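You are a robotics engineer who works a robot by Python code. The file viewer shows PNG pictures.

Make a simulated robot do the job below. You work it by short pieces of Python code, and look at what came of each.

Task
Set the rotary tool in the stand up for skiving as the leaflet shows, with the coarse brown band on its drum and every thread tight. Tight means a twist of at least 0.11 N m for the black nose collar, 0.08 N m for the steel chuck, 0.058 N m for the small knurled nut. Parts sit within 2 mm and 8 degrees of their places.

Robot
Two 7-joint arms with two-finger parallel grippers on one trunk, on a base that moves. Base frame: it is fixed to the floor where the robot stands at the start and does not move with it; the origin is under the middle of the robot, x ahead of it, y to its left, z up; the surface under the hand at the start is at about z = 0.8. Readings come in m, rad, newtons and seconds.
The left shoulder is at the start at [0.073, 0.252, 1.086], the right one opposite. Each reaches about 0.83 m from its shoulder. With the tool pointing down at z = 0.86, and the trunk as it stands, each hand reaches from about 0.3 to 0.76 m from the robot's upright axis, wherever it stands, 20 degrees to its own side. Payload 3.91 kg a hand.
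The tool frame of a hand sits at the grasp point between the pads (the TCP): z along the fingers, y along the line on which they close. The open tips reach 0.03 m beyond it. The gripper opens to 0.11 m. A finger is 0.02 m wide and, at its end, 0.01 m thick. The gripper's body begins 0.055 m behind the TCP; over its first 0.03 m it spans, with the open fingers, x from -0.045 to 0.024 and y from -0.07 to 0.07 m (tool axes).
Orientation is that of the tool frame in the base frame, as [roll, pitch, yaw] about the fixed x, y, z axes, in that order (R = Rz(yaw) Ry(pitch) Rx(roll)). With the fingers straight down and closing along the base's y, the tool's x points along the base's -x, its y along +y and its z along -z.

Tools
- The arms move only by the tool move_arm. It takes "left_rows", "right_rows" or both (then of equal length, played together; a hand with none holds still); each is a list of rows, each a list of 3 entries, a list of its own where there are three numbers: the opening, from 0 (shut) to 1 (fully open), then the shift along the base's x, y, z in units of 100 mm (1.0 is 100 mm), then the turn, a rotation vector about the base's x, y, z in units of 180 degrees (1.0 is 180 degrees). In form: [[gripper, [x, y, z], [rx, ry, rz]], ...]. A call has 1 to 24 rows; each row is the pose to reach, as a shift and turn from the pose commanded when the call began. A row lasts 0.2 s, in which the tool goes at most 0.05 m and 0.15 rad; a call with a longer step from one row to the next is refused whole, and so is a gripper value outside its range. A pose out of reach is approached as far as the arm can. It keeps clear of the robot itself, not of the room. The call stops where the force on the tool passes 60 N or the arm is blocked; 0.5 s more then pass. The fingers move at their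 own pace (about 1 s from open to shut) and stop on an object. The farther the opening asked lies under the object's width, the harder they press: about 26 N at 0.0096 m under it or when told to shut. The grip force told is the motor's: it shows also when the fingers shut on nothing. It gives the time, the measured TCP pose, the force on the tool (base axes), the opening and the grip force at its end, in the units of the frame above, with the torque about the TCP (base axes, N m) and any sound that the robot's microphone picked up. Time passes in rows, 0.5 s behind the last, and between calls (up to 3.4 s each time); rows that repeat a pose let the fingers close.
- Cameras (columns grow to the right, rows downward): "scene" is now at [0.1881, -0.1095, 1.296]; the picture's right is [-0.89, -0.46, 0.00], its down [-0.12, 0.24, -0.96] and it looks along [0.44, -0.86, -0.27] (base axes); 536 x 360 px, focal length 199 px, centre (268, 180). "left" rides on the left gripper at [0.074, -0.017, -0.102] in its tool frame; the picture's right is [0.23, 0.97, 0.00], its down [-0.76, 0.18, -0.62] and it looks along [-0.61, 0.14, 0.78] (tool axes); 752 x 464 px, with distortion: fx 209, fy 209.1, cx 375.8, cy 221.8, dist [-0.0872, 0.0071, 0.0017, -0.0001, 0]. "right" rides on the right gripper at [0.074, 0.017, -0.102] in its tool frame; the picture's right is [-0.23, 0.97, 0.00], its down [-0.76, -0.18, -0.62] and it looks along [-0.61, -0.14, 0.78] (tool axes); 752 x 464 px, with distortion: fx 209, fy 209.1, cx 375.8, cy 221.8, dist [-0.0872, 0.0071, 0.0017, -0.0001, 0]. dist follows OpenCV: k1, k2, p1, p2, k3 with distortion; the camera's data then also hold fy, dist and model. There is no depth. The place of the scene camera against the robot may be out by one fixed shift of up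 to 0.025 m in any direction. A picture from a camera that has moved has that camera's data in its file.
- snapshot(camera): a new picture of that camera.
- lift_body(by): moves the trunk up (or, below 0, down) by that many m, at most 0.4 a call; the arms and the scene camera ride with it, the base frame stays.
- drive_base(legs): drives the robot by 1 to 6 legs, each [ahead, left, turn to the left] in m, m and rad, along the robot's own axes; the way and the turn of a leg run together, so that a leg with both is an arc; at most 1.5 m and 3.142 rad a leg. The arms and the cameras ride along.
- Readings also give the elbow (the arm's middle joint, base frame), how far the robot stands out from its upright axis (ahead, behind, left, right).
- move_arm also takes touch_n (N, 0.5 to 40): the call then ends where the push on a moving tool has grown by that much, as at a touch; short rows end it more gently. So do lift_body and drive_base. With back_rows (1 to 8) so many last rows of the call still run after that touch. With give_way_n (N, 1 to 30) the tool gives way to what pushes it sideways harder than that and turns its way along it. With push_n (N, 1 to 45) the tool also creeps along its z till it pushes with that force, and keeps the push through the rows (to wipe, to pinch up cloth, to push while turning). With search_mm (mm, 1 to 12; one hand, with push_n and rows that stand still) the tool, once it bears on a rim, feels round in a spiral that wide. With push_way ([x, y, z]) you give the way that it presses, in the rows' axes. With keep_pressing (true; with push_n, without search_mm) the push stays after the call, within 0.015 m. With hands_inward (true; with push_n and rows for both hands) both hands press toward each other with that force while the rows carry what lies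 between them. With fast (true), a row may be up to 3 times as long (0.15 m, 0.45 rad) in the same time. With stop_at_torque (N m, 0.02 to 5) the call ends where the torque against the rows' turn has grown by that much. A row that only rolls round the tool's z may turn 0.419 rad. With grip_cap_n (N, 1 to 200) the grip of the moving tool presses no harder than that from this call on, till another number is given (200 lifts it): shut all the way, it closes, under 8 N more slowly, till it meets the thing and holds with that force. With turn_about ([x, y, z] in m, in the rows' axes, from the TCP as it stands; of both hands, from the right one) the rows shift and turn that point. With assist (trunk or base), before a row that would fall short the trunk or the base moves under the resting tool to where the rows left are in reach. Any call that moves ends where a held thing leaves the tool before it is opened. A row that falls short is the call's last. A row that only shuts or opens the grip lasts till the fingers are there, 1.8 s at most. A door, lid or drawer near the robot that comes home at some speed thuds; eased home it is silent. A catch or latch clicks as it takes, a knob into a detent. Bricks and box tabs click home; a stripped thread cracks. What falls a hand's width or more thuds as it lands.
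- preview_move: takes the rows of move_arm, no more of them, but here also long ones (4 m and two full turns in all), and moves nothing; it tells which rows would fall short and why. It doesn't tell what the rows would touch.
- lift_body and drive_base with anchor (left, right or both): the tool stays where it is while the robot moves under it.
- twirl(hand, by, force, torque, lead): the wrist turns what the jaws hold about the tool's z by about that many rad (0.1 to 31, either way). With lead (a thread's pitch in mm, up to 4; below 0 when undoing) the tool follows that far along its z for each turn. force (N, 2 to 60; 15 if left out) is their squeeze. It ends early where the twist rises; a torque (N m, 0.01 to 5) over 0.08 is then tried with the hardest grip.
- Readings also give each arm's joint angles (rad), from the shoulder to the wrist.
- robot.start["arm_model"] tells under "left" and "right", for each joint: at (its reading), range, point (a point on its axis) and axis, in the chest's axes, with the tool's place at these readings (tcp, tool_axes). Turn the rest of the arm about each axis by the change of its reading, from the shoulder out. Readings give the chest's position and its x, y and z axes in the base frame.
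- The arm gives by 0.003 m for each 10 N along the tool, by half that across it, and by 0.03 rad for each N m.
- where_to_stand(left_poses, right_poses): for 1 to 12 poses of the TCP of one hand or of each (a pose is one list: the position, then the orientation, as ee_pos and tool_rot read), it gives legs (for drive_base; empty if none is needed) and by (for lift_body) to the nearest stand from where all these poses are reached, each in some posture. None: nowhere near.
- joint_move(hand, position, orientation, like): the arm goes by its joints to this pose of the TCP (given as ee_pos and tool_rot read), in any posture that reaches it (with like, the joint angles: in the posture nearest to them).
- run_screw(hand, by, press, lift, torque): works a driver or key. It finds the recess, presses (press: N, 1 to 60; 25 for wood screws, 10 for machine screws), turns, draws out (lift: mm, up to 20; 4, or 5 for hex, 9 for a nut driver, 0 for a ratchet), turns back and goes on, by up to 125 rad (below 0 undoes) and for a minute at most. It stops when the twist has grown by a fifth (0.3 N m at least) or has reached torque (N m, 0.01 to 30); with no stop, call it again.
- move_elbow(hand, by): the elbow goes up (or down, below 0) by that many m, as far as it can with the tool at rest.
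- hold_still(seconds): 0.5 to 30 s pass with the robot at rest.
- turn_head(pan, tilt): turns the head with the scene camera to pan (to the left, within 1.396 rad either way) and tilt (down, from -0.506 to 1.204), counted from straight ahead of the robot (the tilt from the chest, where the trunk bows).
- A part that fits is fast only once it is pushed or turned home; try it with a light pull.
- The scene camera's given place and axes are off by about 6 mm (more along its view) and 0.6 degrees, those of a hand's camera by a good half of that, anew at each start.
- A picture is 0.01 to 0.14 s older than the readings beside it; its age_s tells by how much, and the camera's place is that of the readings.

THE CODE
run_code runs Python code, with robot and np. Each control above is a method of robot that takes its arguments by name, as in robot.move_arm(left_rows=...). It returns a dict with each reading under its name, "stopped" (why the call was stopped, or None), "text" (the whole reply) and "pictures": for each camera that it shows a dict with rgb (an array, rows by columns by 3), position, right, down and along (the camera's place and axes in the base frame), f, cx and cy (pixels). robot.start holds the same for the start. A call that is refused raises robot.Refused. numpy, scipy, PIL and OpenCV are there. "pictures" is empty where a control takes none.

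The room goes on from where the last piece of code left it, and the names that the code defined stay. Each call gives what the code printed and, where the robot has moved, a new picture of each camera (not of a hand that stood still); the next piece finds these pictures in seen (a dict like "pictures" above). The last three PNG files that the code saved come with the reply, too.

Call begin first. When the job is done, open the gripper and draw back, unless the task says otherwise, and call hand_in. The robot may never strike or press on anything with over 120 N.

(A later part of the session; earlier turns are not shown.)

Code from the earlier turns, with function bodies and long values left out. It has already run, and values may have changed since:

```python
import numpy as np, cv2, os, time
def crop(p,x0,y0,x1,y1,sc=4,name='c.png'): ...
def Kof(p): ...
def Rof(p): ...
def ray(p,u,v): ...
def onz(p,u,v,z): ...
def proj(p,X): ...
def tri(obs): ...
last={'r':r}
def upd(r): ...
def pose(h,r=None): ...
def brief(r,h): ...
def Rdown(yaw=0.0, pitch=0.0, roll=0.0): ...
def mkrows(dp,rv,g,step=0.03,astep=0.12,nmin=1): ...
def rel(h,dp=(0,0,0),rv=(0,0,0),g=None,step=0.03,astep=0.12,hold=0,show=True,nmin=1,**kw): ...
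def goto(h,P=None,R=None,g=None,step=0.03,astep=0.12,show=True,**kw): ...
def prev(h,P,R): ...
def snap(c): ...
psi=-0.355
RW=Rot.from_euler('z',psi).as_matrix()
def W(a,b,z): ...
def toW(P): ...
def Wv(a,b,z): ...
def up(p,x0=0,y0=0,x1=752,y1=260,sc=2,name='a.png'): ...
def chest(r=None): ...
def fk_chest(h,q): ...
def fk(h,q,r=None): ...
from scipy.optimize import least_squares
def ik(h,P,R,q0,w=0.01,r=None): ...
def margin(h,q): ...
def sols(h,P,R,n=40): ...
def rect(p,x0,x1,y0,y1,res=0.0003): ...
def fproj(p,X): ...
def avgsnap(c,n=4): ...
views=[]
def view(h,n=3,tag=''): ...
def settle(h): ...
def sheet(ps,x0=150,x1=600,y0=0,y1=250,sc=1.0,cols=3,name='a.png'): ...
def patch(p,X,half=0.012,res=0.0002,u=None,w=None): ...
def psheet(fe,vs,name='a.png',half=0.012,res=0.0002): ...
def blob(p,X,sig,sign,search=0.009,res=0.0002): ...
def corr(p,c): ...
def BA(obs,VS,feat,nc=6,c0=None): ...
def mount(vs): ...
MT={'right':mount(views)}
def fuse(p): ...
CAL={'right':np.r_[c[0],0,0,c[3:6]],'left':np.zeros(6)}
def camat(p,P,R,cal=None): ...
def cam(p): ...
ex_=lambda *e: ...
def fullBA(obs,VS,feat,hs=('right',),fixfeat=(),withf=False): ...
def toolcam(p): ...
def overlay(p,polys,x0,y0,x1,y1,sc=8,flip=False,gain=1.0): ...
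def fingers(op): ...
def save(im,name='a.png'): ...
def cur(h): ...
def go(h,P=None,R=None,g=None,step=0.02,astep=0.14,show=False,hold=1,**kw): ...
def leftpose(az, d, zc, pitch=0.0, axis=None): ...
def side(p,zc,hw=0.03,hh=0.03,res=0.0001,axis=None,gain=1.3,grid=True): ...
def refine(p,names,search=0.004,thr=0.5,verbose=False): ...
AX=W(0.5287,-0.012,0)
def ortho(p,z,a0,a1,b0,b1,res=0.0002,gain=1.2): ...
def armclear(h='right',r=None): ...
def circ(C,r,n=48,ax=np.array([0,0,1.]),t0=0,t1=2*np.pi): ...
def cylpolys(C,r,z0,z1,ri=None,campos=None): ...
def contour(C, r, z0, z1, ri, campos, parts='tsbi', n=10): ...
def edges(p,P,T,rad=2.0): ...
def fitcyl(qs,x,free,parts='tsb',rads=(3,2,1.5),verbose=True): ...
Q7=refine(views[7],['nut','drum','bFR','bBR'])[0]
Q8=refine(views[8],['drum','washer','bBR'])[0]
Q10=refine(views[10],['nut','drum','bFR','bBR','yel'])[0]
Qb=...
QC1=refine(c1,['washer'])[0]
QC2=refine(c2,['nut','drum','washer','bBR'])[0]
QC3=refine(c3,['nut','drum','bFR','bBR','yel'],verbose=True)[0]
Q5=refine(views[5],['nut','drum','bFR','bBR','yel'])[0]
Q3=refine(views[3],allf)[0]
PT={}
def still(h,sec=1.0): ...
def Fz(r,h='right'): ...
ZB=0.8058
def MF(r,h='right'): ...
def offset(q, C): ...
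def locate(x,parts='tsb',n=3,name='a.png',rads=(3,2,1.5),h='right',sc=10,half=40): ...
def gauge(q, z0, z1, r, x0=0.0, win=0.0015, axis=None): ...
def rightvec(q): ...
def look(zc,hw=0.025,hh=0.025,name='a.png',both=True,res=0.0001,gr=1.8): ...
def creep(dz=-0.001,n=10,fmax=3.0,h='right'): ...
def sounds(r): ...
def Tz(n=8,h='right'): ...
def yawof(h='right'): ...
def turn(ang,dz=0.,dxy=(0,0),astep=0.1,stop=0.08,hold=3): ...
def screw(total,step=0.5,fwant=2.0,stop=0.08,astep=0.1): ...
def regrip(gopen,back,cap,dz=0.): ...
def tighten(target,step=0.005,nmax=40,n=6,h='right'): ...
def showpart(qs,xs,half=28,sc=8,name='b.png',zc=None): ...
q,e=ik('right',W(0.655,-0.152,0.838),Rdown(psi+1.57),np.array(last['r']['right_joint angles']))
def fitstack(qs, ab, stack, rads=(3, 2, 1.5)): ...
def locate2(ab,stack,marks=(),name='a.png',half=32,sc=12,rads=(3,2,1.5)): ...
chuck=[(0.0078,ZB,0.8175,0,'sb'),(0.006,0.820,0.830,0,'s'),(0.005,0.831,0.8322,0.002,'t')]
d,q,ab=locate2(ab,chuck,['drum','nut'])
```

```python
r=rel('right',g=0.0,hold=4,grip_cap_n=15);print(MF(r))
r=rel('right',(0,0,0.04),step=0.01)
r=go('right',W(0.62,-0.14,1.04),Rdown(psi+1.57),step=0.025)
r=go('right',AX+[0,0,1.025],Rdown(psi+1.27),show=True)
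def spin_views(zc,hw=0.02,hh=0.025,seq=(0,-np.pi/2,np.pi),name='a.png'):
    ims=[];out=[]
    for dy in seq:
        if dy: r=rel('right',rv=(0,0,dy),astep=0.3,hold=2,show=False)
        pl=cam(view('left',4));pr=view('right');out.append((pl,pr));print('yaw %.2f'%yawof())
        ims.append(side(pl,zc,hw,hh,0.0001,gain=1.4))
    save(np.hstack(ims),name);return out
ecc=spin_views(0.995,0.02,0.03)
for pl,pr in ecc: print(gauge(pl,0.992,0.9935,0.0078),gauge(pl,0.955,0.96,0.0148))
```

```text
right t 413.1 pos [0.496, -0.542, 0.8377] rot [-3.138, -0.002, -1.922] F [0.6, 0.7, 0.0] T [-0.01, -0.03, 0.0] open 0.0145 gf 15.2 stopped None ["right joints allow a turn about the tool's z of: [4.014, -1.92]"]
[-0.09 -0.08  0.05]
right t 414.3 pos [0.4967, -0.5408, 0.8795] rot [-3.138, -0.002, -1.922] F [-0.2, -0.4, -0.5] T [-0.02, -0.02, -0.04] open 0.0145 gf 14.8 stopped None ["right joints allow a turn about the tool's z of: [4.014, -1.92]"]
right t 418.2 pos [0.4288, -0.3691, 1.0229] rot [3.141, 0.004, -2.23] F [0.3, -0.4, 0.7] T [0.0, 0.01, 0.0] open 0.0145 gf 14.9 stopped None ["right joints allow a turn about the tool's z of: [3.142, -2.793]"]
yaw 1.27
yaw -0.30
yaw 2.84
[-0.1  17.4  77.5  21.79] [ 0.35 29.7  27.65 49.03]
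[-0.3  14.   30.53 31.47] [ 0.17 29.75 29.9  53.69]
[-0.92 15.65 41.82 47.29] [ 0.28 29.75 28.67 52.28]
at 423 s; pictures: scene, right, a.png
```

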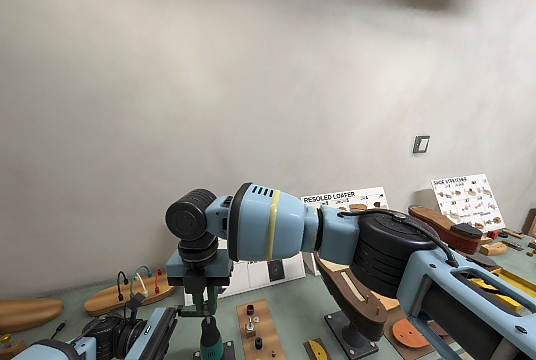

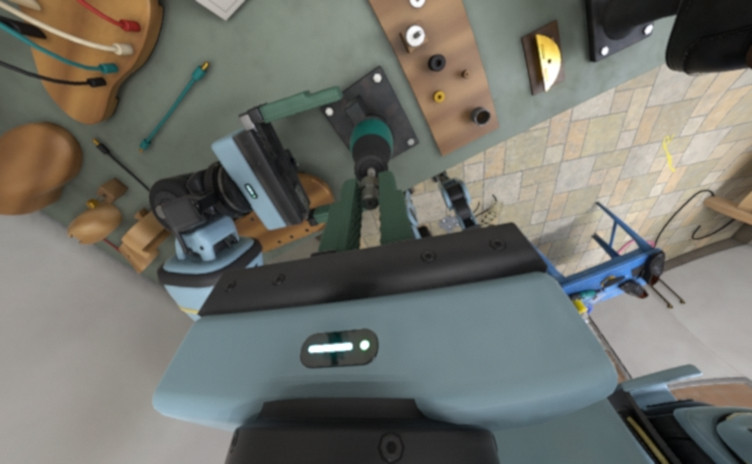

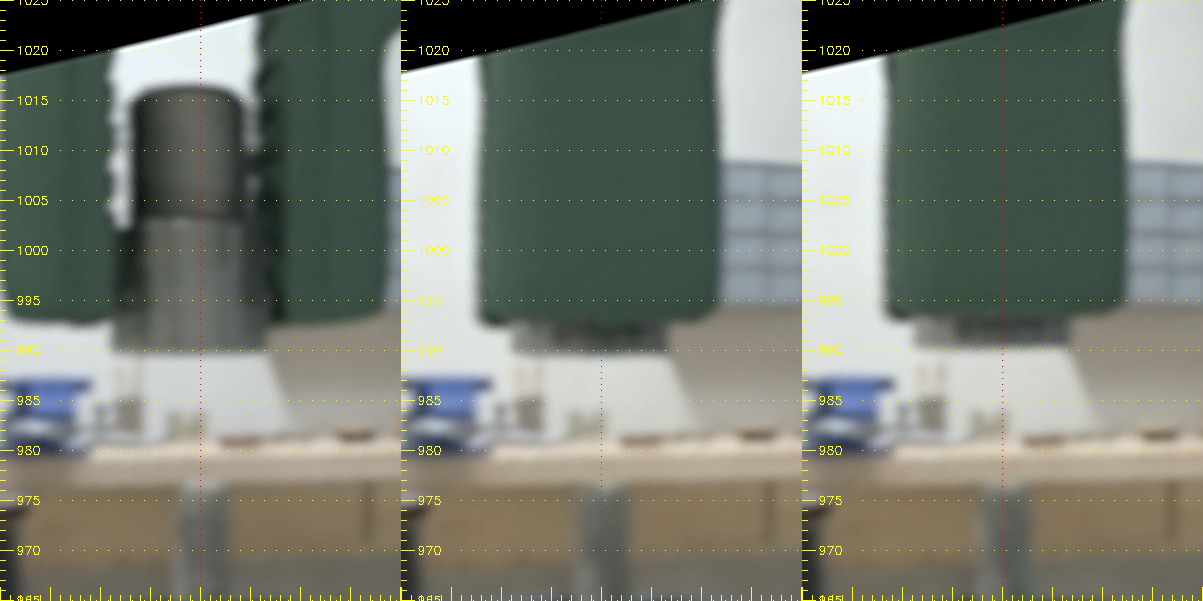

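```python
marks=['bFR','bFL','bBR','bBL','nut','drum','yel']
def handoff(pr,z,marks=marks):
    q,ob=refine(pr,marks); d=offset(q,AX+[0,0,z]); print('yaw %.2f'%np.arctan2(-(RW.T@q['Rf'][:,0])[1],-(RW.T@q['Rf'][:,0])[0]),len(ob),'TCP',toW(q['Pf']),'to axis mm',(d@RW*1000).round(2),'along left-right %.2f'%(d@uL*1000),'depth %.2f'%(d@dL*1000),'tilt',q['Rf'][:2,2]); return d,q
uL=rightvec(ecc[0][0]);dL=np.cross([0,0,1],uL)
ds=[handoff(pr,0.99)[0] for pl,pr in ecc]
for pl,pr in ecc: print(gauge(pl,0.9905,0.992,0.0078,-0.001,0.001))
dep=np.mean(ds,0)@dL
r=rel('right',uL*0.0013+dL*dep,rv=(0,0,0.86),astep=0.3,hold=1,show=False)
r=rel('right',(0,0,-0.011),step=0.004,hold=2,touch_n=3)
ql,qr=look(0.98,0.02,0.025)
print(gauge(ql,0.9795,0.981,0.0078),gauge(ql,0.955,0.96,0.0148));d,q=handoff(views[-1],0.98)
```

```text
yaw 1.27 5 TCP [ 0.5301 -0.0126  1.0229] to axis mm [-1.39  0.43  0.  ] along left-right 1.44 depth 0.18 tilt [0.0023 0.0061]
yaw -0.30 5 TCP [ 0.5306 -0.0123  1.0225] to axis mm [-1.98  0.37  0.  ] along left-right 1.95 depth 0.48 tilt [ 0.0018 -0.0023]
yaw 2.84 6 TCP [ 0.5291 -0.012   1.0231] to axis mm [-0.16  0.11  0.  ] along left-right 0.19 depth -0.04 tilt [-0.007  -0.0009]
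[ -1.12  15.65 154.04  52.8 ]
[ -1.18  15.65 110.71  65.69]
[ -0.97  15.75 118.51  50.95]
right t 425.0 pos [0.4263, -0.3672, 1.0114] rot [-3.141, 0.002, 0.203] F [0.2, 0.8, 0.0] T [0.02, -0.01, -0.02] open 0.0145 gf 15.2 stopped None ["right joints allow a turn about the tool's z of: [5.585, -0.349]"]
[  0.62  15.65  77.16 137.81] [ 0.22 29.75 29.73 52.7 ]
yaw -2.59 7 TCP [ 0.5273 -0.0119  1.0122] to axis mm [ 1.43 -0.07  0.  ] along left-right -1.33 depth -0.52 tilt [-0.0021 -0.001 ]
at 425 s; pictures: scene, right, a.png
```

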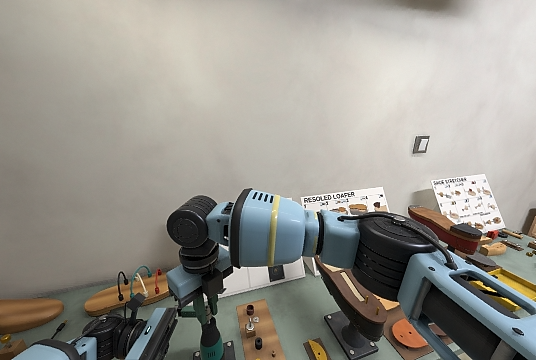

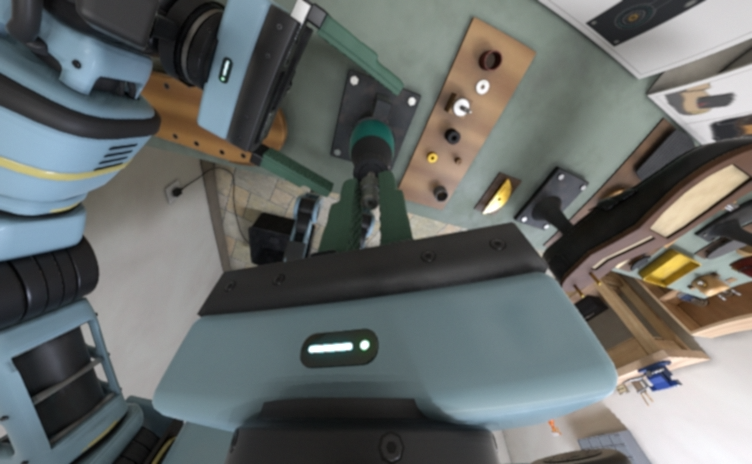

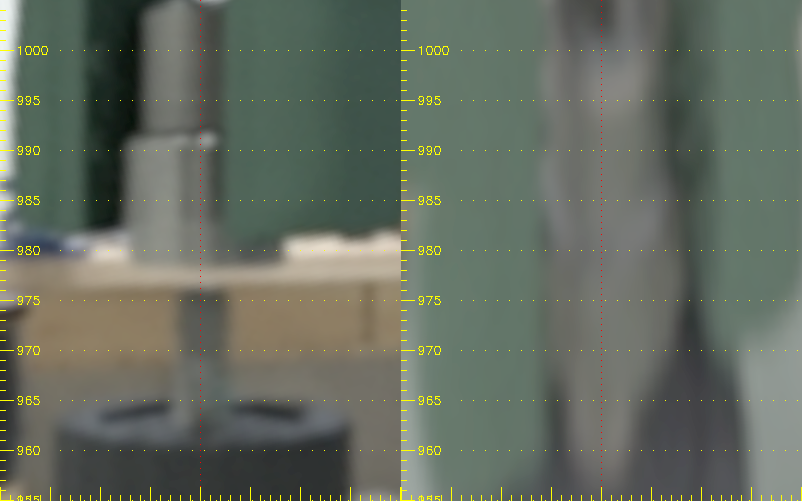

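```python
def creep(dz=-0.001,n=10,fmax=2.0,h='right',follow=True):
    tot=0;f=np.zeros(3)
    for i in range(n):
        dxy=np.clip(f[:2]/9000,-0.0003,0.0003) if follow and np.linalg.norm(f[:2])>0.6 else np.zeros(2)
        r=rel(h,(dxy[0],dxy[1],dz),hold=4,show=False);f=MF(r,h);tot+=dz
        print(round(tot*1000,1),f,r[h+'_torque'],'z',r[h+'_ee_pos'][2],round(fk(h,r[h+'_joint angles'])[0][2],4),r['stopped'] or '',sounds(r) or '')
        if f[2]>fmax or r['stopped']: break
    return r
r=rel('right',-uL*0.0004,hold=1,show=False)
r=creep(n=14)
ql,qr=look(0.975,0.02,0.025)
```

```text
-1.0 [ 0.    0.11 -0.51] [-0.05, 0.01, -0.01] z 1.0115 1.012  
-2.0 [-0.33 -0.04 -0.46] [0.02, 0.0, 0.01] z 1.0103 1.0104  
-3.0 [-0.17 -0.15 -0.39] [0.03, 0.02, -0.02] z 1.0096 1.0099  
-4.0 [ 0.26  0.06 -0.07] [0.0, 0.02, 0.04] z 1.0097 1.009  
-5.0 [-0.04  0.26 -0.04] [-0.01, -0.01, 0.02] z 1.0074 1.0074  
-6.0 [-0.08  0.29  0.  ] [0.02, 0.0, 0.01] z 1.0065 1.0064  
-7.0 [-0.3   0.06 -0.11] [0.0, -0.01, 0.01] z 1.0044 1.0056  
-8.0 [-0.41  0.36 -0.57] [0.0, -0.01, -0.01] z 1.0056 1.0037  
-9.0 [-0.65  0.37 -0.49] [0.03, 0.02, 0.01] z 1.0031 1.0027  
-10.0 [-1.04  0.88 -1.75] [0.06, 0.05, -0.03] z 1.0018 1.0016  
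-11.0 [-0.16  0.14  2.36] [0.04, 0.02, 0.0] z 1.0018 1.0017
at 438 s; pictures: scene, right, a.png
```

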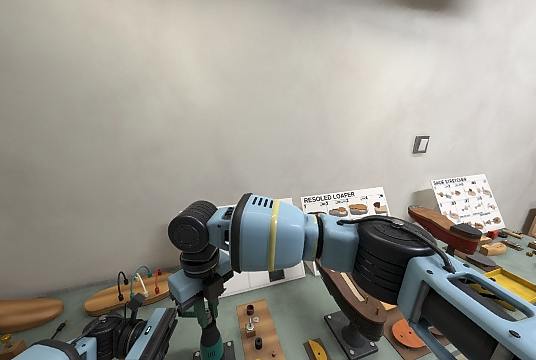

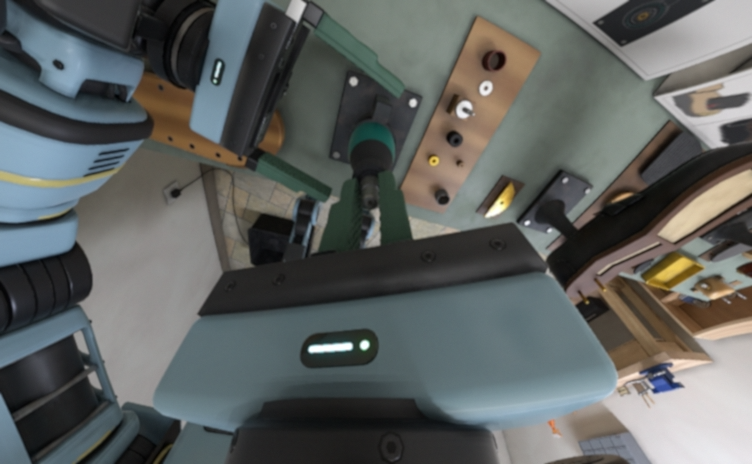

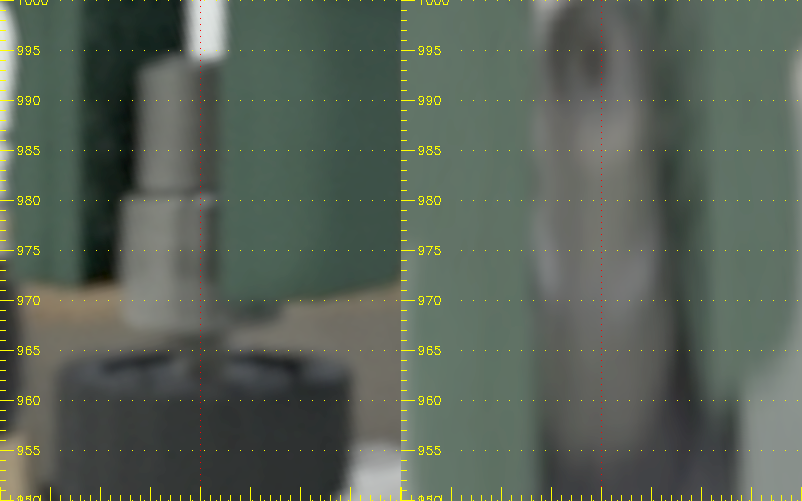

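```python
def screw(total,step=0.5,fwant=1.5,stop=0.05,astep=0.1,lead=0.001,tmax=0.075):
    done=0
    while done<total-1e-6:
        f=MF(last['r']); a=min(step,total-done)
        dz=float(np.clip((f[2]-fwant)/5000,-0.0004,0.0004))-lead*a/6.283
        r=turn(a,dz,np.clip(f[:2]/15000,-0.0002,0.0002),astep,stop);done+=a
        if r['stopped'] or sounds(r): break
        if abs(r['right_torque'][2])>0.045:
            T,_=Tz(6);print('  mean Tz %.3f'%T[2])
            if T[2]>0.035: break
    return r
r=screw(5.3,step=0.45,stop=0.06,astep=0.075)
ql,qr=look(0.975,0.02,0.025)
```

```text
yaw -3.04 F [-0.29  0.18 -0.58] T [-0.02, 0.02, -0.03] z 1.0018 1.0011 op 0.0145  
yaw 2.80 F [-0.02  2.61  2.26] T [0.0, 0.03, 0.04] z 1.0017 1.0015 op 0.0145  
yaw 2.35 F [-1.56  0.97  2.97] T [0.03, -0.02, 0.02] z 1.0016 1.0019 op 0.0145  
yaw 1.90 F [-0.83  0.54 -2.69] T [0.0, -0.01, -0.03] z 1.0015 1.0013 op 0.0145  
yaw 1.45 F [-0.25 -0.22 -0.23] T [-0.03, 0.01, -0.03] z 1.0014 1.0013 op 0.0145  
yaw 1.00 F [ 0.23  0.3  -0.3 ] T [0.02, -0.02, -0.01] z 1.0014 1.0018 op 0.0145  
yaw 0.55 F [-0.19 -0.27  2.45] T [0.0, -0.01, 0.01] z 1.0013 1.0015 op 0.0145  
yaw 0.10 F [0.37 0.02 2.54] T [0.03, 0.03, 0.04] z 1.0015 1.0015 op 0.0145  
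yaw -0.35 F [ 0.   -0.31  2.72] T [-0.02, 0.01, 0.0] z 1.0014 1.0015 op 0.0145  
yaw -0.80 F [ 0.36 -0.53  2.63] T [-0.05, 0.0, 0.02] z 1.0014 1.0016 op 0.0145  
yaw -1.25 F [0.17 0.33 0.04] T [-0.01, 0.02, -0.02] z 1.0013 1.0009 op 0.0145  
yaw -1.60 F [2.   2.19 2.8 ] T [0.01, -0.01, -0.01] z 1.0012 1.0013 op 0.0145
at 460 s; pictures: scene, right, left, a.png
```

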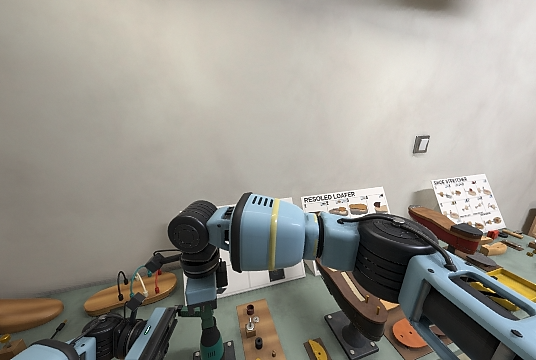

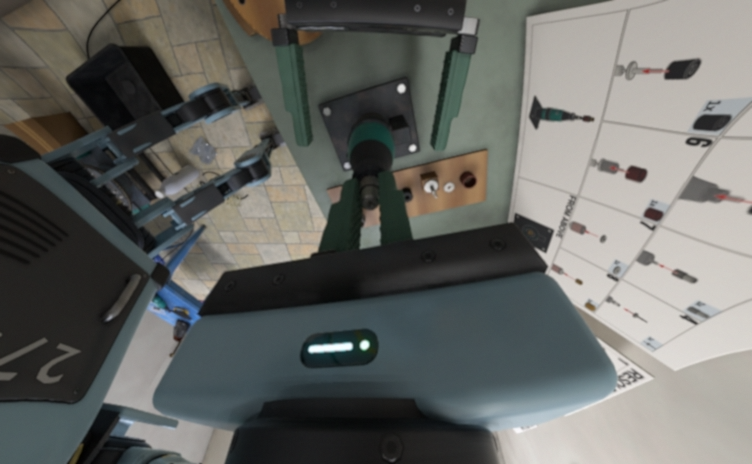

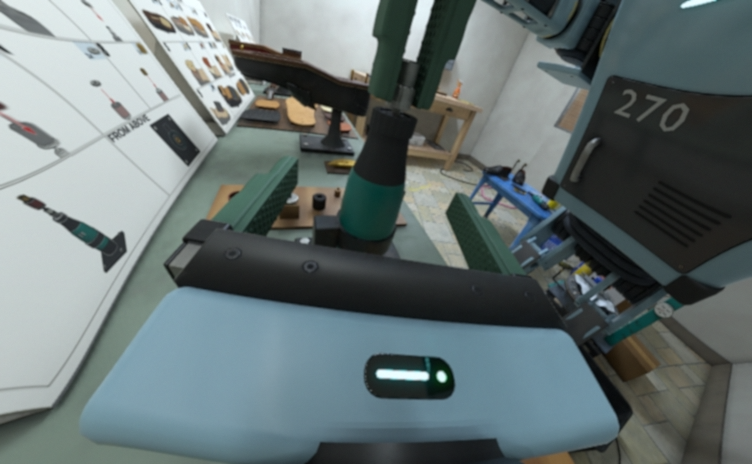

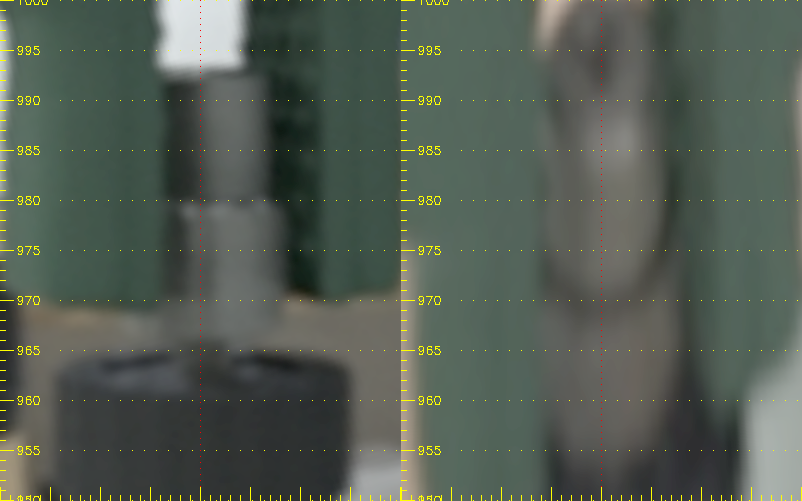

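```python
r=rel('right',(-0.0001,-0.0001,0.002),hold=4,show=False);print('pull',MF(r))
r=rel('right',(0,0,-0.0013),hold=4,show=False);print(MF(r))
r=regrip(0.24,5.3,20)
r=screw(5.3,step=0.4,stop=0.06,astep=0.06,fwant=0.5,lead=0.0012)
ql,qr=look(0.975,0.02,0.025)
```

```text
pull [ 2.19  2.17 -1.16]
[0.57 0.17 0.63]
open 0.0265 [-0.43 -0.06 -0.38]
yaw -2.58 [ 0.19  0.27 -0.02] []
shut 0.015 16.8 [-1.26  1.56  0.22] [0.0, 0.0, 0.01]
yaw -2.98 F [-2.62  1.87  0.12] T [0.01, 0.04, 0.04] z 1.0002 1.0008 op 0.015  
yaw 2.90 F [-2.44  1.67 -0.04] T [0.06, 0.07, 0.02] z 1.0002 1.0013 op 0.015  
yaw 2.50 F [0.69 2.68 0.01] T [0.01, 0.04, 0.02] z 1.0001 1.0002 op 0.015  
yaw 2.10 F [ 1.48  3.12 -0.27] T [0.07, 0.01, 0.0] z 1.0001 0.9999 op 0.015  
yaw 1.70 F [2.12 2.47 0.21] T [0.03, 0.01, 0.0] z 1.0 1.0007 op 0.015  
yaw 1.31 F [ 0.03  0.09 -0.15] T [0.0, 0.01, 0.01] z 1.0008 1.0002 op 0.015  
yaw 0.90 F [ 0.64 -0.33  2.44] T [0.01, 0.0, 0.03] z 1.0008 0.999 op 0.015  
yaw 0.50 F [ 2.53 -1.05  0.49] T [0.03, -0.04, 0.01] z 1.0007 0.9999 op 0.0149  
yaw 0.10 F [ 2.07 -1.84  0.88] T [0.0, -0.03, 0.0] z 1.0006 0.9999 op 0.0149  
yaw -0.30 F [ 2.9  -1.63  0.23] T [0.0, -0.1, 0.0] z 1.0005 0.9987 op 0.0149  
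yaw -0.70 F [ 0.09 -2.94 -0.01] T [-0.02, 0.02, -0.01] z 1.0005 0.9996 op 0.0149  
yaw -1.10 F [-0.28 -0.63 -0.16] T [-0.03, 0.05, 0.01] z 1.0004 0.9994 op 0.0148  
yaw -1.50 F [-0.12  0.08  0.06] T [0.0, -0.02, -0.01] z 1.0003 0.9996 op 0.0148  
yaw -1.60 F [-0.25 -0.04  0.  ] T [-0.01, -0.03, -0.02] z 1.0003 0.9991 op 0.0148
at 499 s; pictures: scene, left, a.png
```

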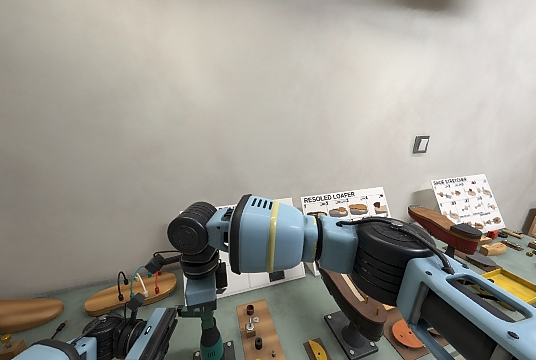

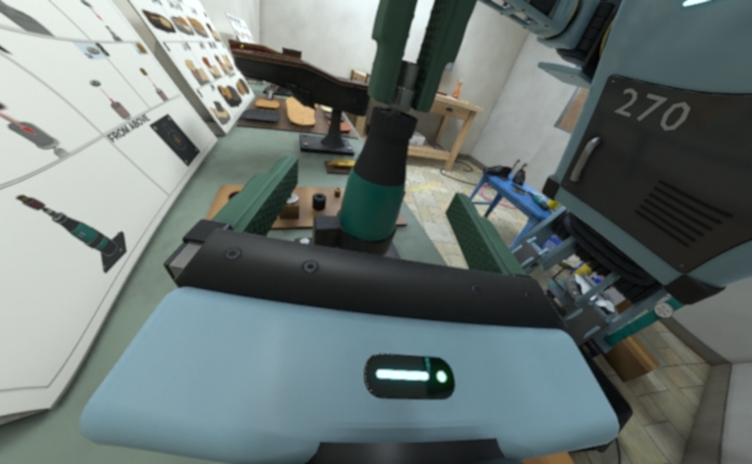

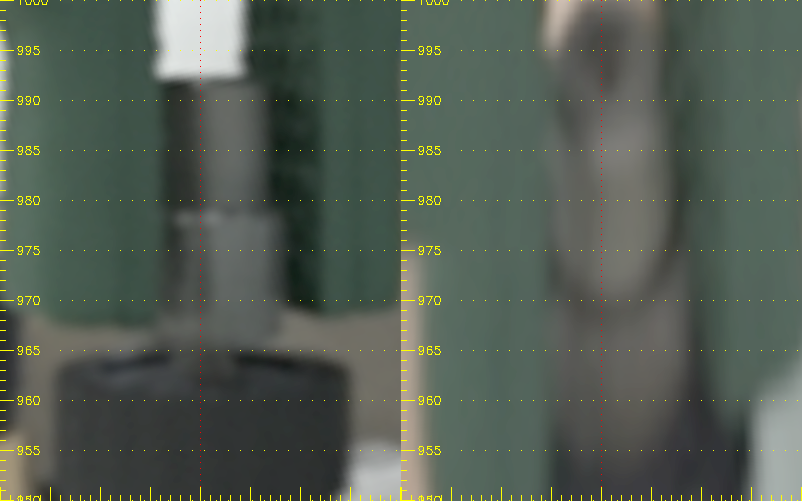

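```python
r=regrip(0.24,5.3,20)
r=screw(5.3,step=0.4,stop=0.055,astep=0.05,fwant=0.5,lead=0.001)
ql,qr=look(0.975,0.02,0.025)
```

```text
open 0.0256 [-0.05  0.07  0.07]
yaw -2.58 [ 0.   -0.29  0.02] []
shut 0.0153 17.3 [-0.01 -0.14  0.1 ] [-0.01, 0.01, 0.03]
yaw -2.98 F [0.24 0.27 0.07] T [0.02, 0.01, 0.01] z 0.9991 0.9987 op 0.0153  
yaw 2.90 F [-2.5   1.56 -0.07] T [-0.03, 0.02, 0.02] z 0.999 0.9993 op 0.0153  
yaw 2.50 F [ 0.22  0.18 -0.02] T [-0.02, -0.04, 0.01] z 0.9989 0.9995 op 0.0153  
yaw 2.10 F [0.25 0.19 2.22] T [0.01, 0.01, 0.06] z 0.9988 0.999 op 0.0153  
  mean Tz 0.013
yaw 1.70 F [ 1.86 -1.    0.18] T [-0.05, -0.04, 0.03] z 0.9988 0.9992 op 0.0153  
yaw 1.30 F [0.56 0.06 0.17] T [0.02, -0.04, 0.02] z 0.9987 0.9992 op 0.0153  
yaw 0.90 F [ 0.44 -0.45  2.73] T [-0.01, 0.04, -0.01] z 0.9987 0.9992 op 0.0153  
yaw 0.50 F [ 2.89 -1.64  0.32] T [-0.01, -0.02, 0.02] z 0.9986 0.998 op 0.0153  
yaw 0.10 F [ 0.16 -0.51 -0.19] T [-0.01, 0.01, -0.04] z 0.9986 0.9981 op 0.0153  
yaw -0.30 F [0.04 0.05 0.13] T [0.02, 0.03, -0.01] z 0.9986 0.998 op 0.0153  
yaw -0.70 F [ 0.39 -0.38 -0.15] T [-0.04, 0.05, -0.03] z 0.9985 0.9983 op 0.0153  
yaw -1.10 F [-0.23  0.05 -0.18] T [0.0, 0.01, -0.01] z 0.9984 0.9977 op 0.0153  
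yaw -1.50 F [-0.05 -0.09  0.59] T [-0.01, -0.03, 0.01] z 0.9984 0.9972 op 0.0153  
yaw -1.60 F [ 0.01 -0.28 -0.08] T [-0.03, -0.03, -0.03] z 0.9984 0.998 op 0.0153
at 540 s; pictures: scene, a.png
```

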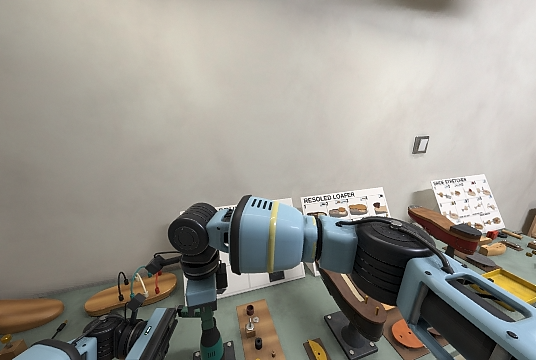

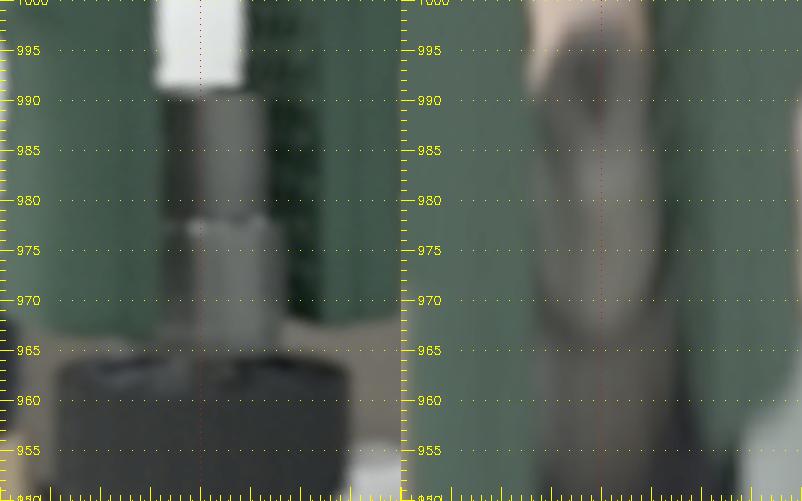

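```python
r=regrip(0.24,5.3,20,dz=0.0005)
r=screw(5.3,step=0.4,stop=0.055,astep=0.05,fwant=0.5,lead=0.001)
ql,qr=look(0.975,0.02,0.025)
```

```text
open 0.0261 [-0.06  0.13 -0.12]
yaw -2.58 [-0.1   0.09  0.15] []
shut 0.0145 17.9 [-0.04  0.16  0.12] [0.04, -0.02, -0.04]
yaw -2.98 F [ 0.25 -0.19  2.8 ] T [0.04, 0.0, 0.02] z 0.9978 0.9991 op 0.0145  
yaw 2.90 F [0.28 0.33 2.23] T [-0.01, -0.08, 0.03] z 0.9977 0.9992 op 0.0145  
yaw 2.50 F [0.03 0.29 0.48] T [0.01, 0.01, -0.02] z 0.9976 0.999 op 0.0145  
yaw 2.10 F [ 0.07 -0.15  0.2 ] T [0.02, 0.01, 0.0] z 0.9976 0.9992 op 0.0145  
yaw 1.70 F [-0.41  0.06 -0.09] T [0.01, 0.02, -0.03] z 0.9975 0.999 op 0.0145  
yaw 1.30 F [ 0.07 -0.4   0.13] T [-0.05, 0.0, 0.01] z 0.9974 0.999 op 0.0144  
yaw 0.93 F [-0.1 -0.8  0.1] T [-0.01, 0.01, -0.05] z 0.9974 0.9992 op 0.0144 stopped in row 8 (right hand): the torque grew by the amount asked; the commanded pose is now the measured one ['stopped in row 8 (right hand): the torque grew by the amount asked; the commanded pose is now the measured one']
at 564 s; pictures: scene, right, a.png
```

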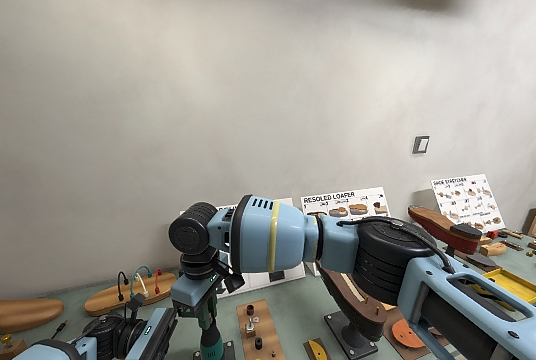

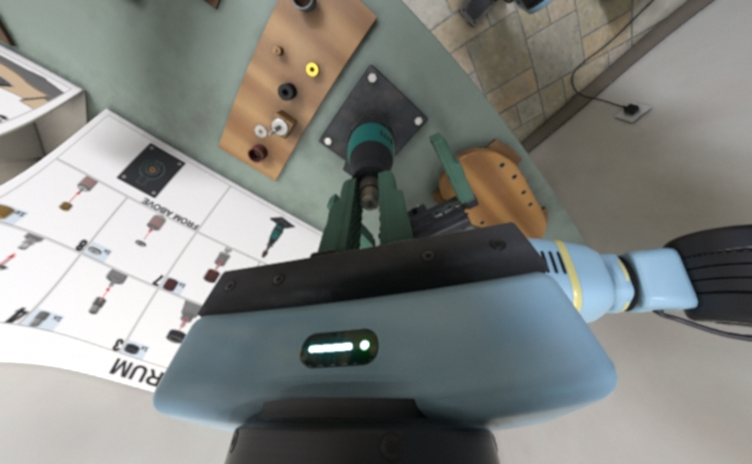

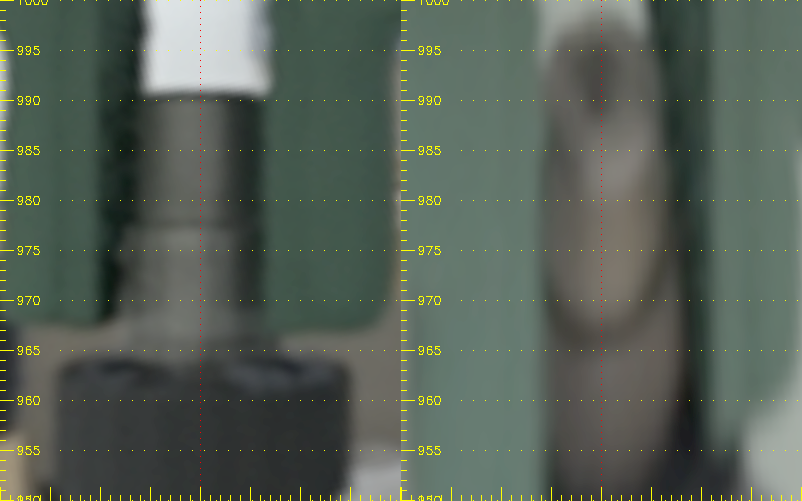

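```python
log=tighten(0.112,0.02,16,n=8)
```

```text
0.020 Tz 0.048 [ 0.01 -0.01] F [ 0.   0.1 -0.3] q7 0.262 op 0.0144 
0.040 Tz 0.055 [-0.01 -0.  ] F [0.1 0.2 0.2] q7 0.278 op 0.0144 
0.060 Tz 0.068 [0.01 0.  ] F [ 0.1  0.3 -0.2] q7 0.304 op 0.0144 
0.080 Tz 0.065 [ 0.   -0.01] F [ 0.1 -0.1 -0.2] q7 0.321 op 0.0144 
0.100 Tz 0.065 [ 0.01 -0.  ] F [-0.2  0.   0.1] q7 0.34 op 0.0144 
0.120 Tz 0.062 [ 0.01 -0.01] F [-0.   0.3  0.3] q7 0.361 op 0.0144 
0.140 Tz 0.071 [-0.01  0.01] F [-0.  0.  0.] q7 0.38 op 0.0144 
0.160 Tz 0.048 [-0.   -0.01] F [0.2 0.  0.1] q7 0.4 op 0.0144 
0.180 Tz 0.081 [ 0.01 -0.01] F [ 0.4  0.  -0.5] q7 0.419 op 0.0144 
0.200 Tz 0.070 [-0.01 -0.01] F [ 0.   0.1 -0.1] q7 0.443 op 0.0144 
0.220 Tz 0.049 [ 0.01 -0.05] F [2.  2.2 0.4] q7 0.461 op 0.0144 
0.240 Tz 0.099 [0.01 0.05] F [-2.5  1.8 -0.1] q7 0.482 op 0.0144 
0.260 Tz 0.074 [0.05 0.04] F [-2.   1.7 -0. ] q7 0.497 op 0.0144 
0.280 Tz 0.085 [0.06 0.06] F [-2.4  1.6 -0.1] q7 0.52 op 0.0145 
0.300 Tz 0.086 [0.04 0.06] F [-2.3  1.6 -0.1] q7 0.539 op 0.0145 
0.320 Tz 0.088 [0.01 0.  ] F [-0.7  0.6 -0.4] q7 0.557 op 0.0145
at 638 s; pictures: scene, right
```

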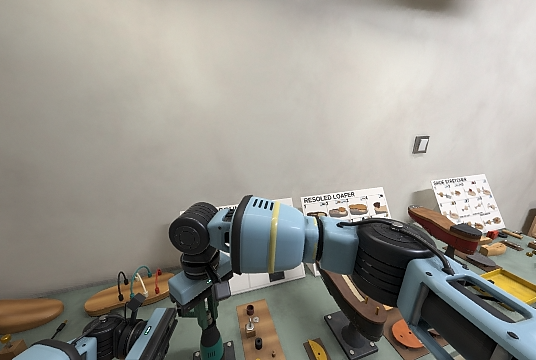

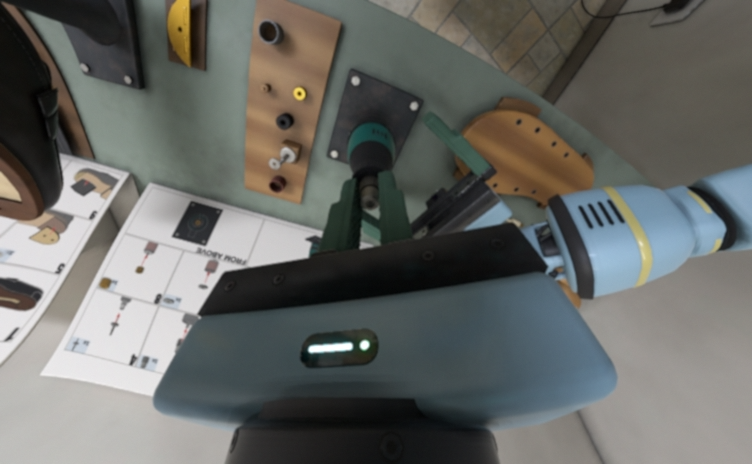

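```python
log=tighten(0.112,0.04,10,n=12)
```

```text
0.040 Tz 0.066 [-0. -0.] F [-0.8  0.1 -0.2] q7 0.599 op 0.0145 
0.080 Tz 0.081 [ 0.02 -0.  ] F [-0.3  0.   0. ] q7 0.635 op 0.0145 
0.120 Tz 0.063 [ 0.02 -0.02] F [-0.5  0.2 -0.1] q7 0.677 op 0.0145 
0.160 Tz 0.126 [-0.  0.] F [-0.   0.4 -0.2] q7 0.717 op 0.0146 
   check 0.088
0.200 Tz 0.097 [-0.01 -0.  ] F [-0.5  0.4 -0. ] q7 0.756 op 0.0148 
0.240 Tz 0.093 [-0.  0.] F [-0.6  0.1  0.1] q7 0.798 op 0.0146 
0.280 Tz 0.087 [-0.  0.] F [-0.1  0.1  0.1] q7 0.838 op 0.0147 
0.320 Tz 0.069 [ 0.   -0.01] F [-0.1  0.2  0.1] q7 0.876 op 0.0147 
0.360 Tz 0.065 [0. 0.] F [-0.1 -0.1 -0.1] q7 0.916 op 0.0148 
0.400 Tz 0.045 [-0.07 -0.04] F [ 1.6 -1.8 -0.1] q7 0.962 op 0.0147
at 712 s; pictures: scene, right, left
```

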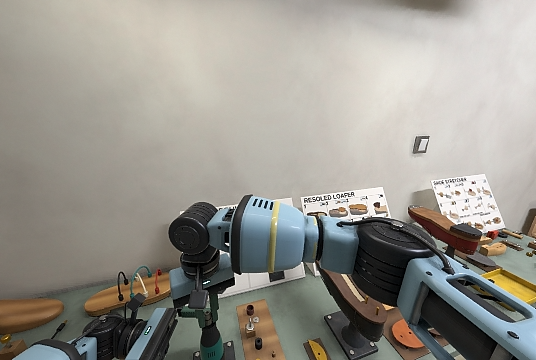

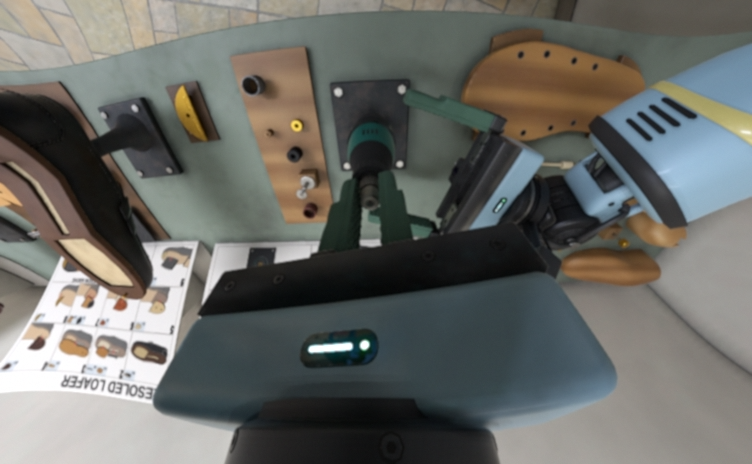

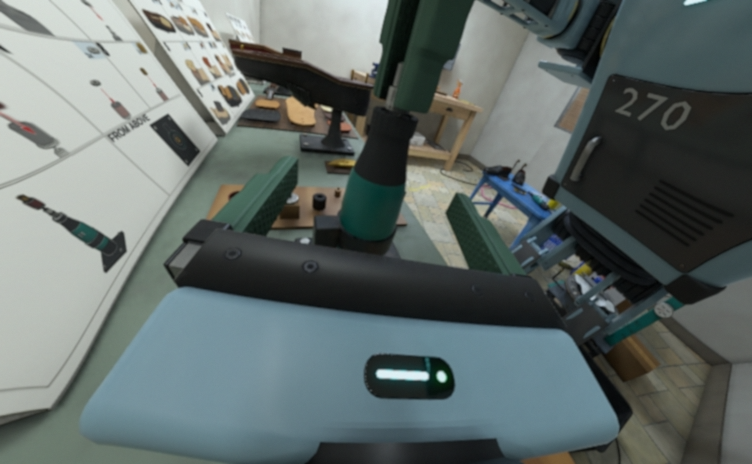

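```python
print(last['r']['right_gripper_force'])
r=regrip(0.24,1.2,200)
print(Tz(8),last['r']['right_gripper_force'],last['r']['right_opening'])
log=tighten(0.115,0.02,10,n=10)
print(last['r']['right_gripper_force'])
```

```text
19.5
open 0.0261 [ 0.46 -0.29 -0.36]
yaw 1.40 [-0.32 -0.2  -0.27] []
shut 0.0146 26.1 [ 1.22 -0.25 -0.09] [-0.06, -0.05, -0.01]
(array([-0.015 , -0.0363, -0.0012]), array([ 1.9   , -0.675 , -0.0875])) 25.7 0.0146
0.020 Tz 0.053 [ 0.   -0.02] F [ 0.  -0.   0.5] q7 -0.218 op 0.0146 
0.040 Tz 0.049 [-0.   -0.02] F [ 0.1 -0.4  2.8] q7 -0.202 op 0.0146 
0.060 Tz 0.029 [ 0.04 -0.03] F [2.3 1.7 2.6] q7 -0.175 op 0.0147 
0.080 Tz 0.019 [ 0.06 -0.02] F [2.1 1.6 2.5] q7 -0.155 op 0.0147 
0.100 Tz 0.016 [ 0.   -0.01] F [ 0.6 -0.1  2.7] q7 -0.14 op 0.0146 
0.120 Tz -0.043 [ 0.01 -0.01] F [ 0.7 -0.2  3. ] q7 -0.113 op 0.0142 
0.140 Tz -0.038 [0.05 0.01] F [2.2 1.4 2.4] q7 -0.098 op 0.0142 
0.160 Tz -0.001 [ 0.05 -0.04] F [2.  1.9 2.7] q7 -0.079 op 0.0142 
0.180 Tz 0.038 [ 0.01 -0.  ] F [ 0.6 -0.2  2.8] q7 -0.058 op 0.0142 
0.200 Tz 0.054 [ 0.05 -0.03] F [2.4 1.4 2.9] q7 -0.04 op 0.0142 
25.8
at 777 s; pictures: scene, right, left
```

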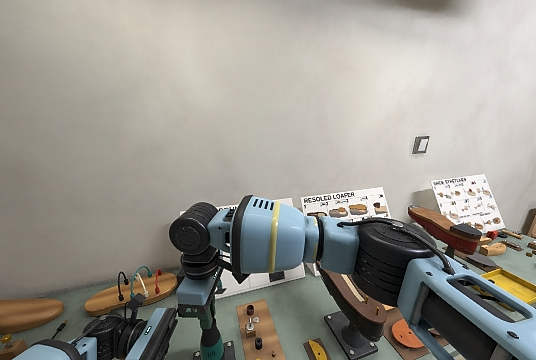

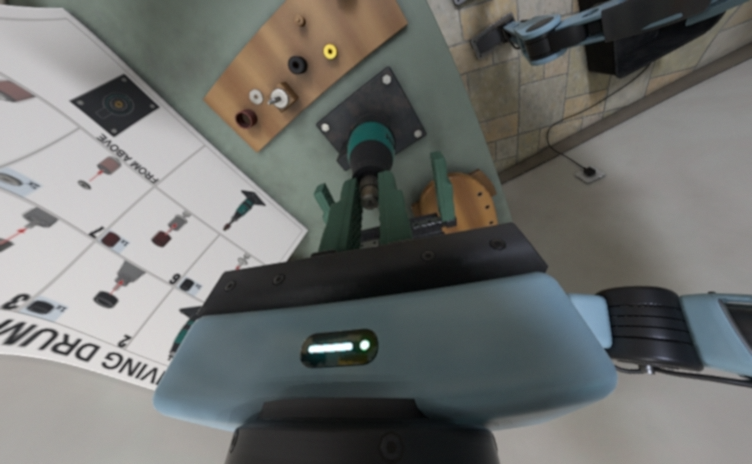

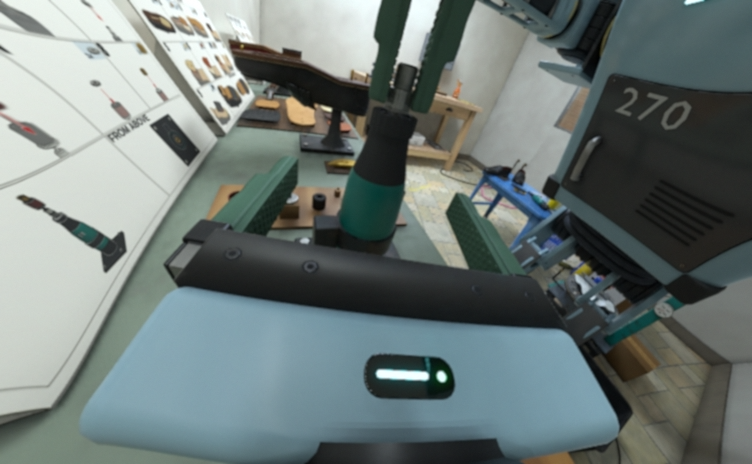

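```python
T0,_=Tz(8);print(T0)
r=rel('right',rv=(0,0,-0.5),astep=0.04,hold=0,show=False,stop_at_torque=max(0.03,0.115-T0[2]))
print(r['text'])
print(Tz(8))
```

```text
[ 0.0463 -0.0412  0.0438]
t: 781.9
left_ee_pos: [0.4535, -0.333, 0.9165]
left_tool_rot: [1.047, -1.568, -0.131]
left_wrist_force: [-0.4, 0.6, 0.5]
left_torque: [-0.02, 0.02, 0.01]
left_opening: 0.1101
left_gripper_force: 0.2
left_joint angles: [1.452, 0.332, -1.356, 0.852, -0.332, 1.354, -1.873]
left_elbow: [0.3632, 0.0226, 1.0139]
right_ee_pos: [0.4268, -0.3672, 0.9983]
right_tool_rot: [3.139, 0.006, -2.318]
right_wrist_force: [-0.4, 0.7, -0.1]
right_torque: [0.01, 0.07, -0.1]
right_opening: 0.0142
right_gripper_force: 25.8
right_joint angles: [1.965, 0.185, -1.51, 1.354, 1.552, -1.621, -0.012]
right_elbow: [0.1935, -0.5708, 1.1728]
right joints allow a turn about the tool's z of: [2.967, -2.967]
trunk travel left (down, up): [-0.433, 0.081]
robot x, y, heading: [-0.0653, -0.1725, -0.355]
stands out: [0.659, 0.28, 0.406, 0.349]
chest position: [-0.0372, -0.1836, 1.1806]
chest axes: [[0.8629, -0.3193, -0.3917], [0.3471, 0.9378, 0.0], [0.3674, -0.1359, 0.9201]]
head pan, tilt: [-0.302, 0.298]
stopped in row 2 (right hand): the torque grew by the amount asked; the commanded pose is now the measured one
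(array([-0.0125,  0.0125, -0.0888]), array([-0.7125, -0.8125, -0.175 ]))
at 786 s; pictures: scene, left
```

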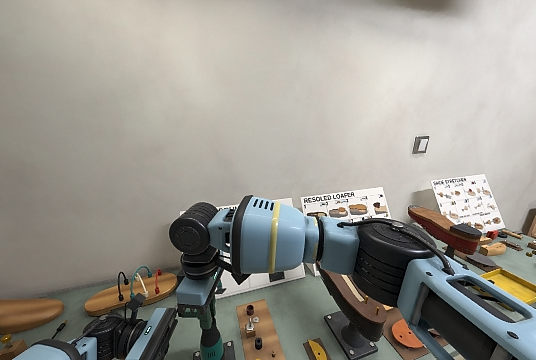

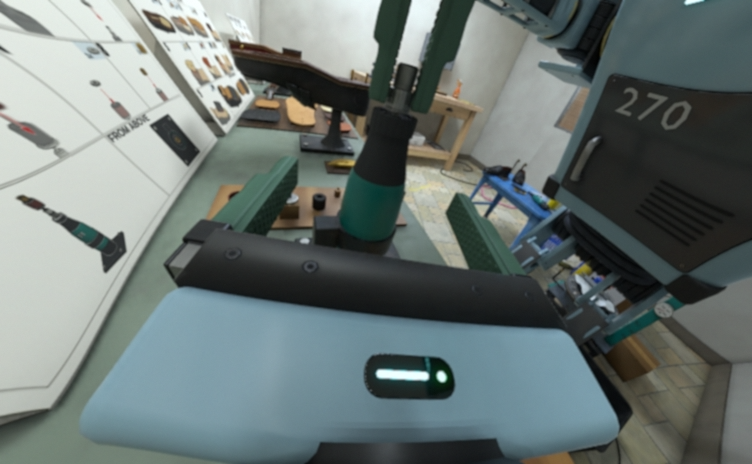

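```python
def fwd(step,n,ns=6,until=None):
    for i in range(n):
        r=rel('right',rv=(0,0,-step),show=False); t0=r['right_torque'][2]
        T=[];snd=sounds(r)
        for k in range(ns):
            r2=upd(robot.hold_still(seconds=0.5));T.append(r2['right_torque'][2]);snd+=sounds(r2)
        print('step',i,'T at end %.2f'%t0,'then',T,'mean %.3f'%np.mean(T),'q7',r2['right_joint angles'][6],'op',r2['right_opening'],snd or '')
        if snd or (until and np.mean(T)>until): break
fwd(0.008,12,until=0.115)
```

```text
step 0 T at end -0.03 then [-0.01, -0.02, -0.02, -0.02, -0.03, -0.01] mean -0.018 q7 -0.014 op 0.0142 
step 1 T at end 0.15 then [0.14, 0.09, 0.08, 0.1, 0.1, 0.11] mean 0.103 q7 -0.007 op 0.0142 
step 2 T at end 0.17 then [0.15, 0.13, 0.12, 0.12, 0.08, 0.12] mean 0.120 q7 0.0 op 0.0142
at 796 s; pictures: scene
```

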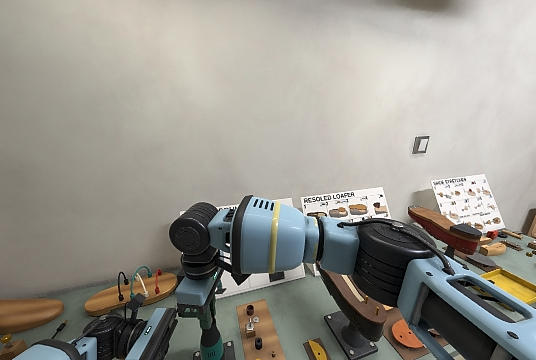

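```python
r=rel('right',g=0.26,hold=3,show=False);print(MF(r),sounds(r))
r=rel('right',(0,0,0.05),step=0.01)
ql,qr=look(0.98,0.025,0.025)
print(gauge(ql,0.98,0.988,0.006),gauge(ql,0.968,0.975,0.0078),gauge(ql,0.955,0.96,0.0148))
o1,o2=(QC1,250+310-357/4,200-375/4),(QC2,250+310-473/4,200-183/4)
X,e=tri([o1,o2,(QC3,250+310-495/4,200-42/4)]);print('top',toW(X),e)
X,e=tri([(QC1,560-383/4,200-470/4),(QC2,560-486/4,200-240/4)]);print('step',toW(X),e)
X,e=tri([(QC1,560-420/4,200-592/4),(QC2,560-503/4,200-312/4)]);print('flange',toW(X),e)
PT['flange']=fitcyl([Q7,Q8,Q10,QC1,QC2,Q3,Qb,Q5],[0.594,-0.1105,0.0105,0.8285,0.831,0.003],[0,1,2,3,4],'tb')
showpart([QC1,Q8,Q3],[PT['flange'],np.r_[PT['flange'][:2],0.003,0.831,0.848,0],np.r_[PT['flange'][:2],0.002,0.848,0.86,0]],half=45,sc=5)
```

```text
[ 0.07  0.17 -0.18] []
right t 798.9 pos [0.427, -0.3666, 1.048] rot [-3.141, 0.007, -2.332] F [-1.0, 0.5, 1.0] T [0.01, -0.01, 0.01] open 0.0282 gf 0.0 stopped None ["right joints allow a turn about the tool's z of: [2.967, -2.967]"]
[ 0.1  12.5  18.52 94.54] [ 0.05 16.1  39.81 17.43] [ 0.22 29.75 27.53 49.73]
top [ 0.5953 -0.1085  0.8605] [0.0005, 0.0006, 0.0006]
step [ 0.5976 -0.1074  0.8468] [0.0003, 0.0003]
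flange [ 0.5954 -0.1082  0.8313] [0.0001, 0.0001]
[ 0.594  -0.1092  0.0099  0.8304  0.8316  0.003 ] med res 0.2
at 799 s; pictures: scene, right, left, a.png, b.png
```

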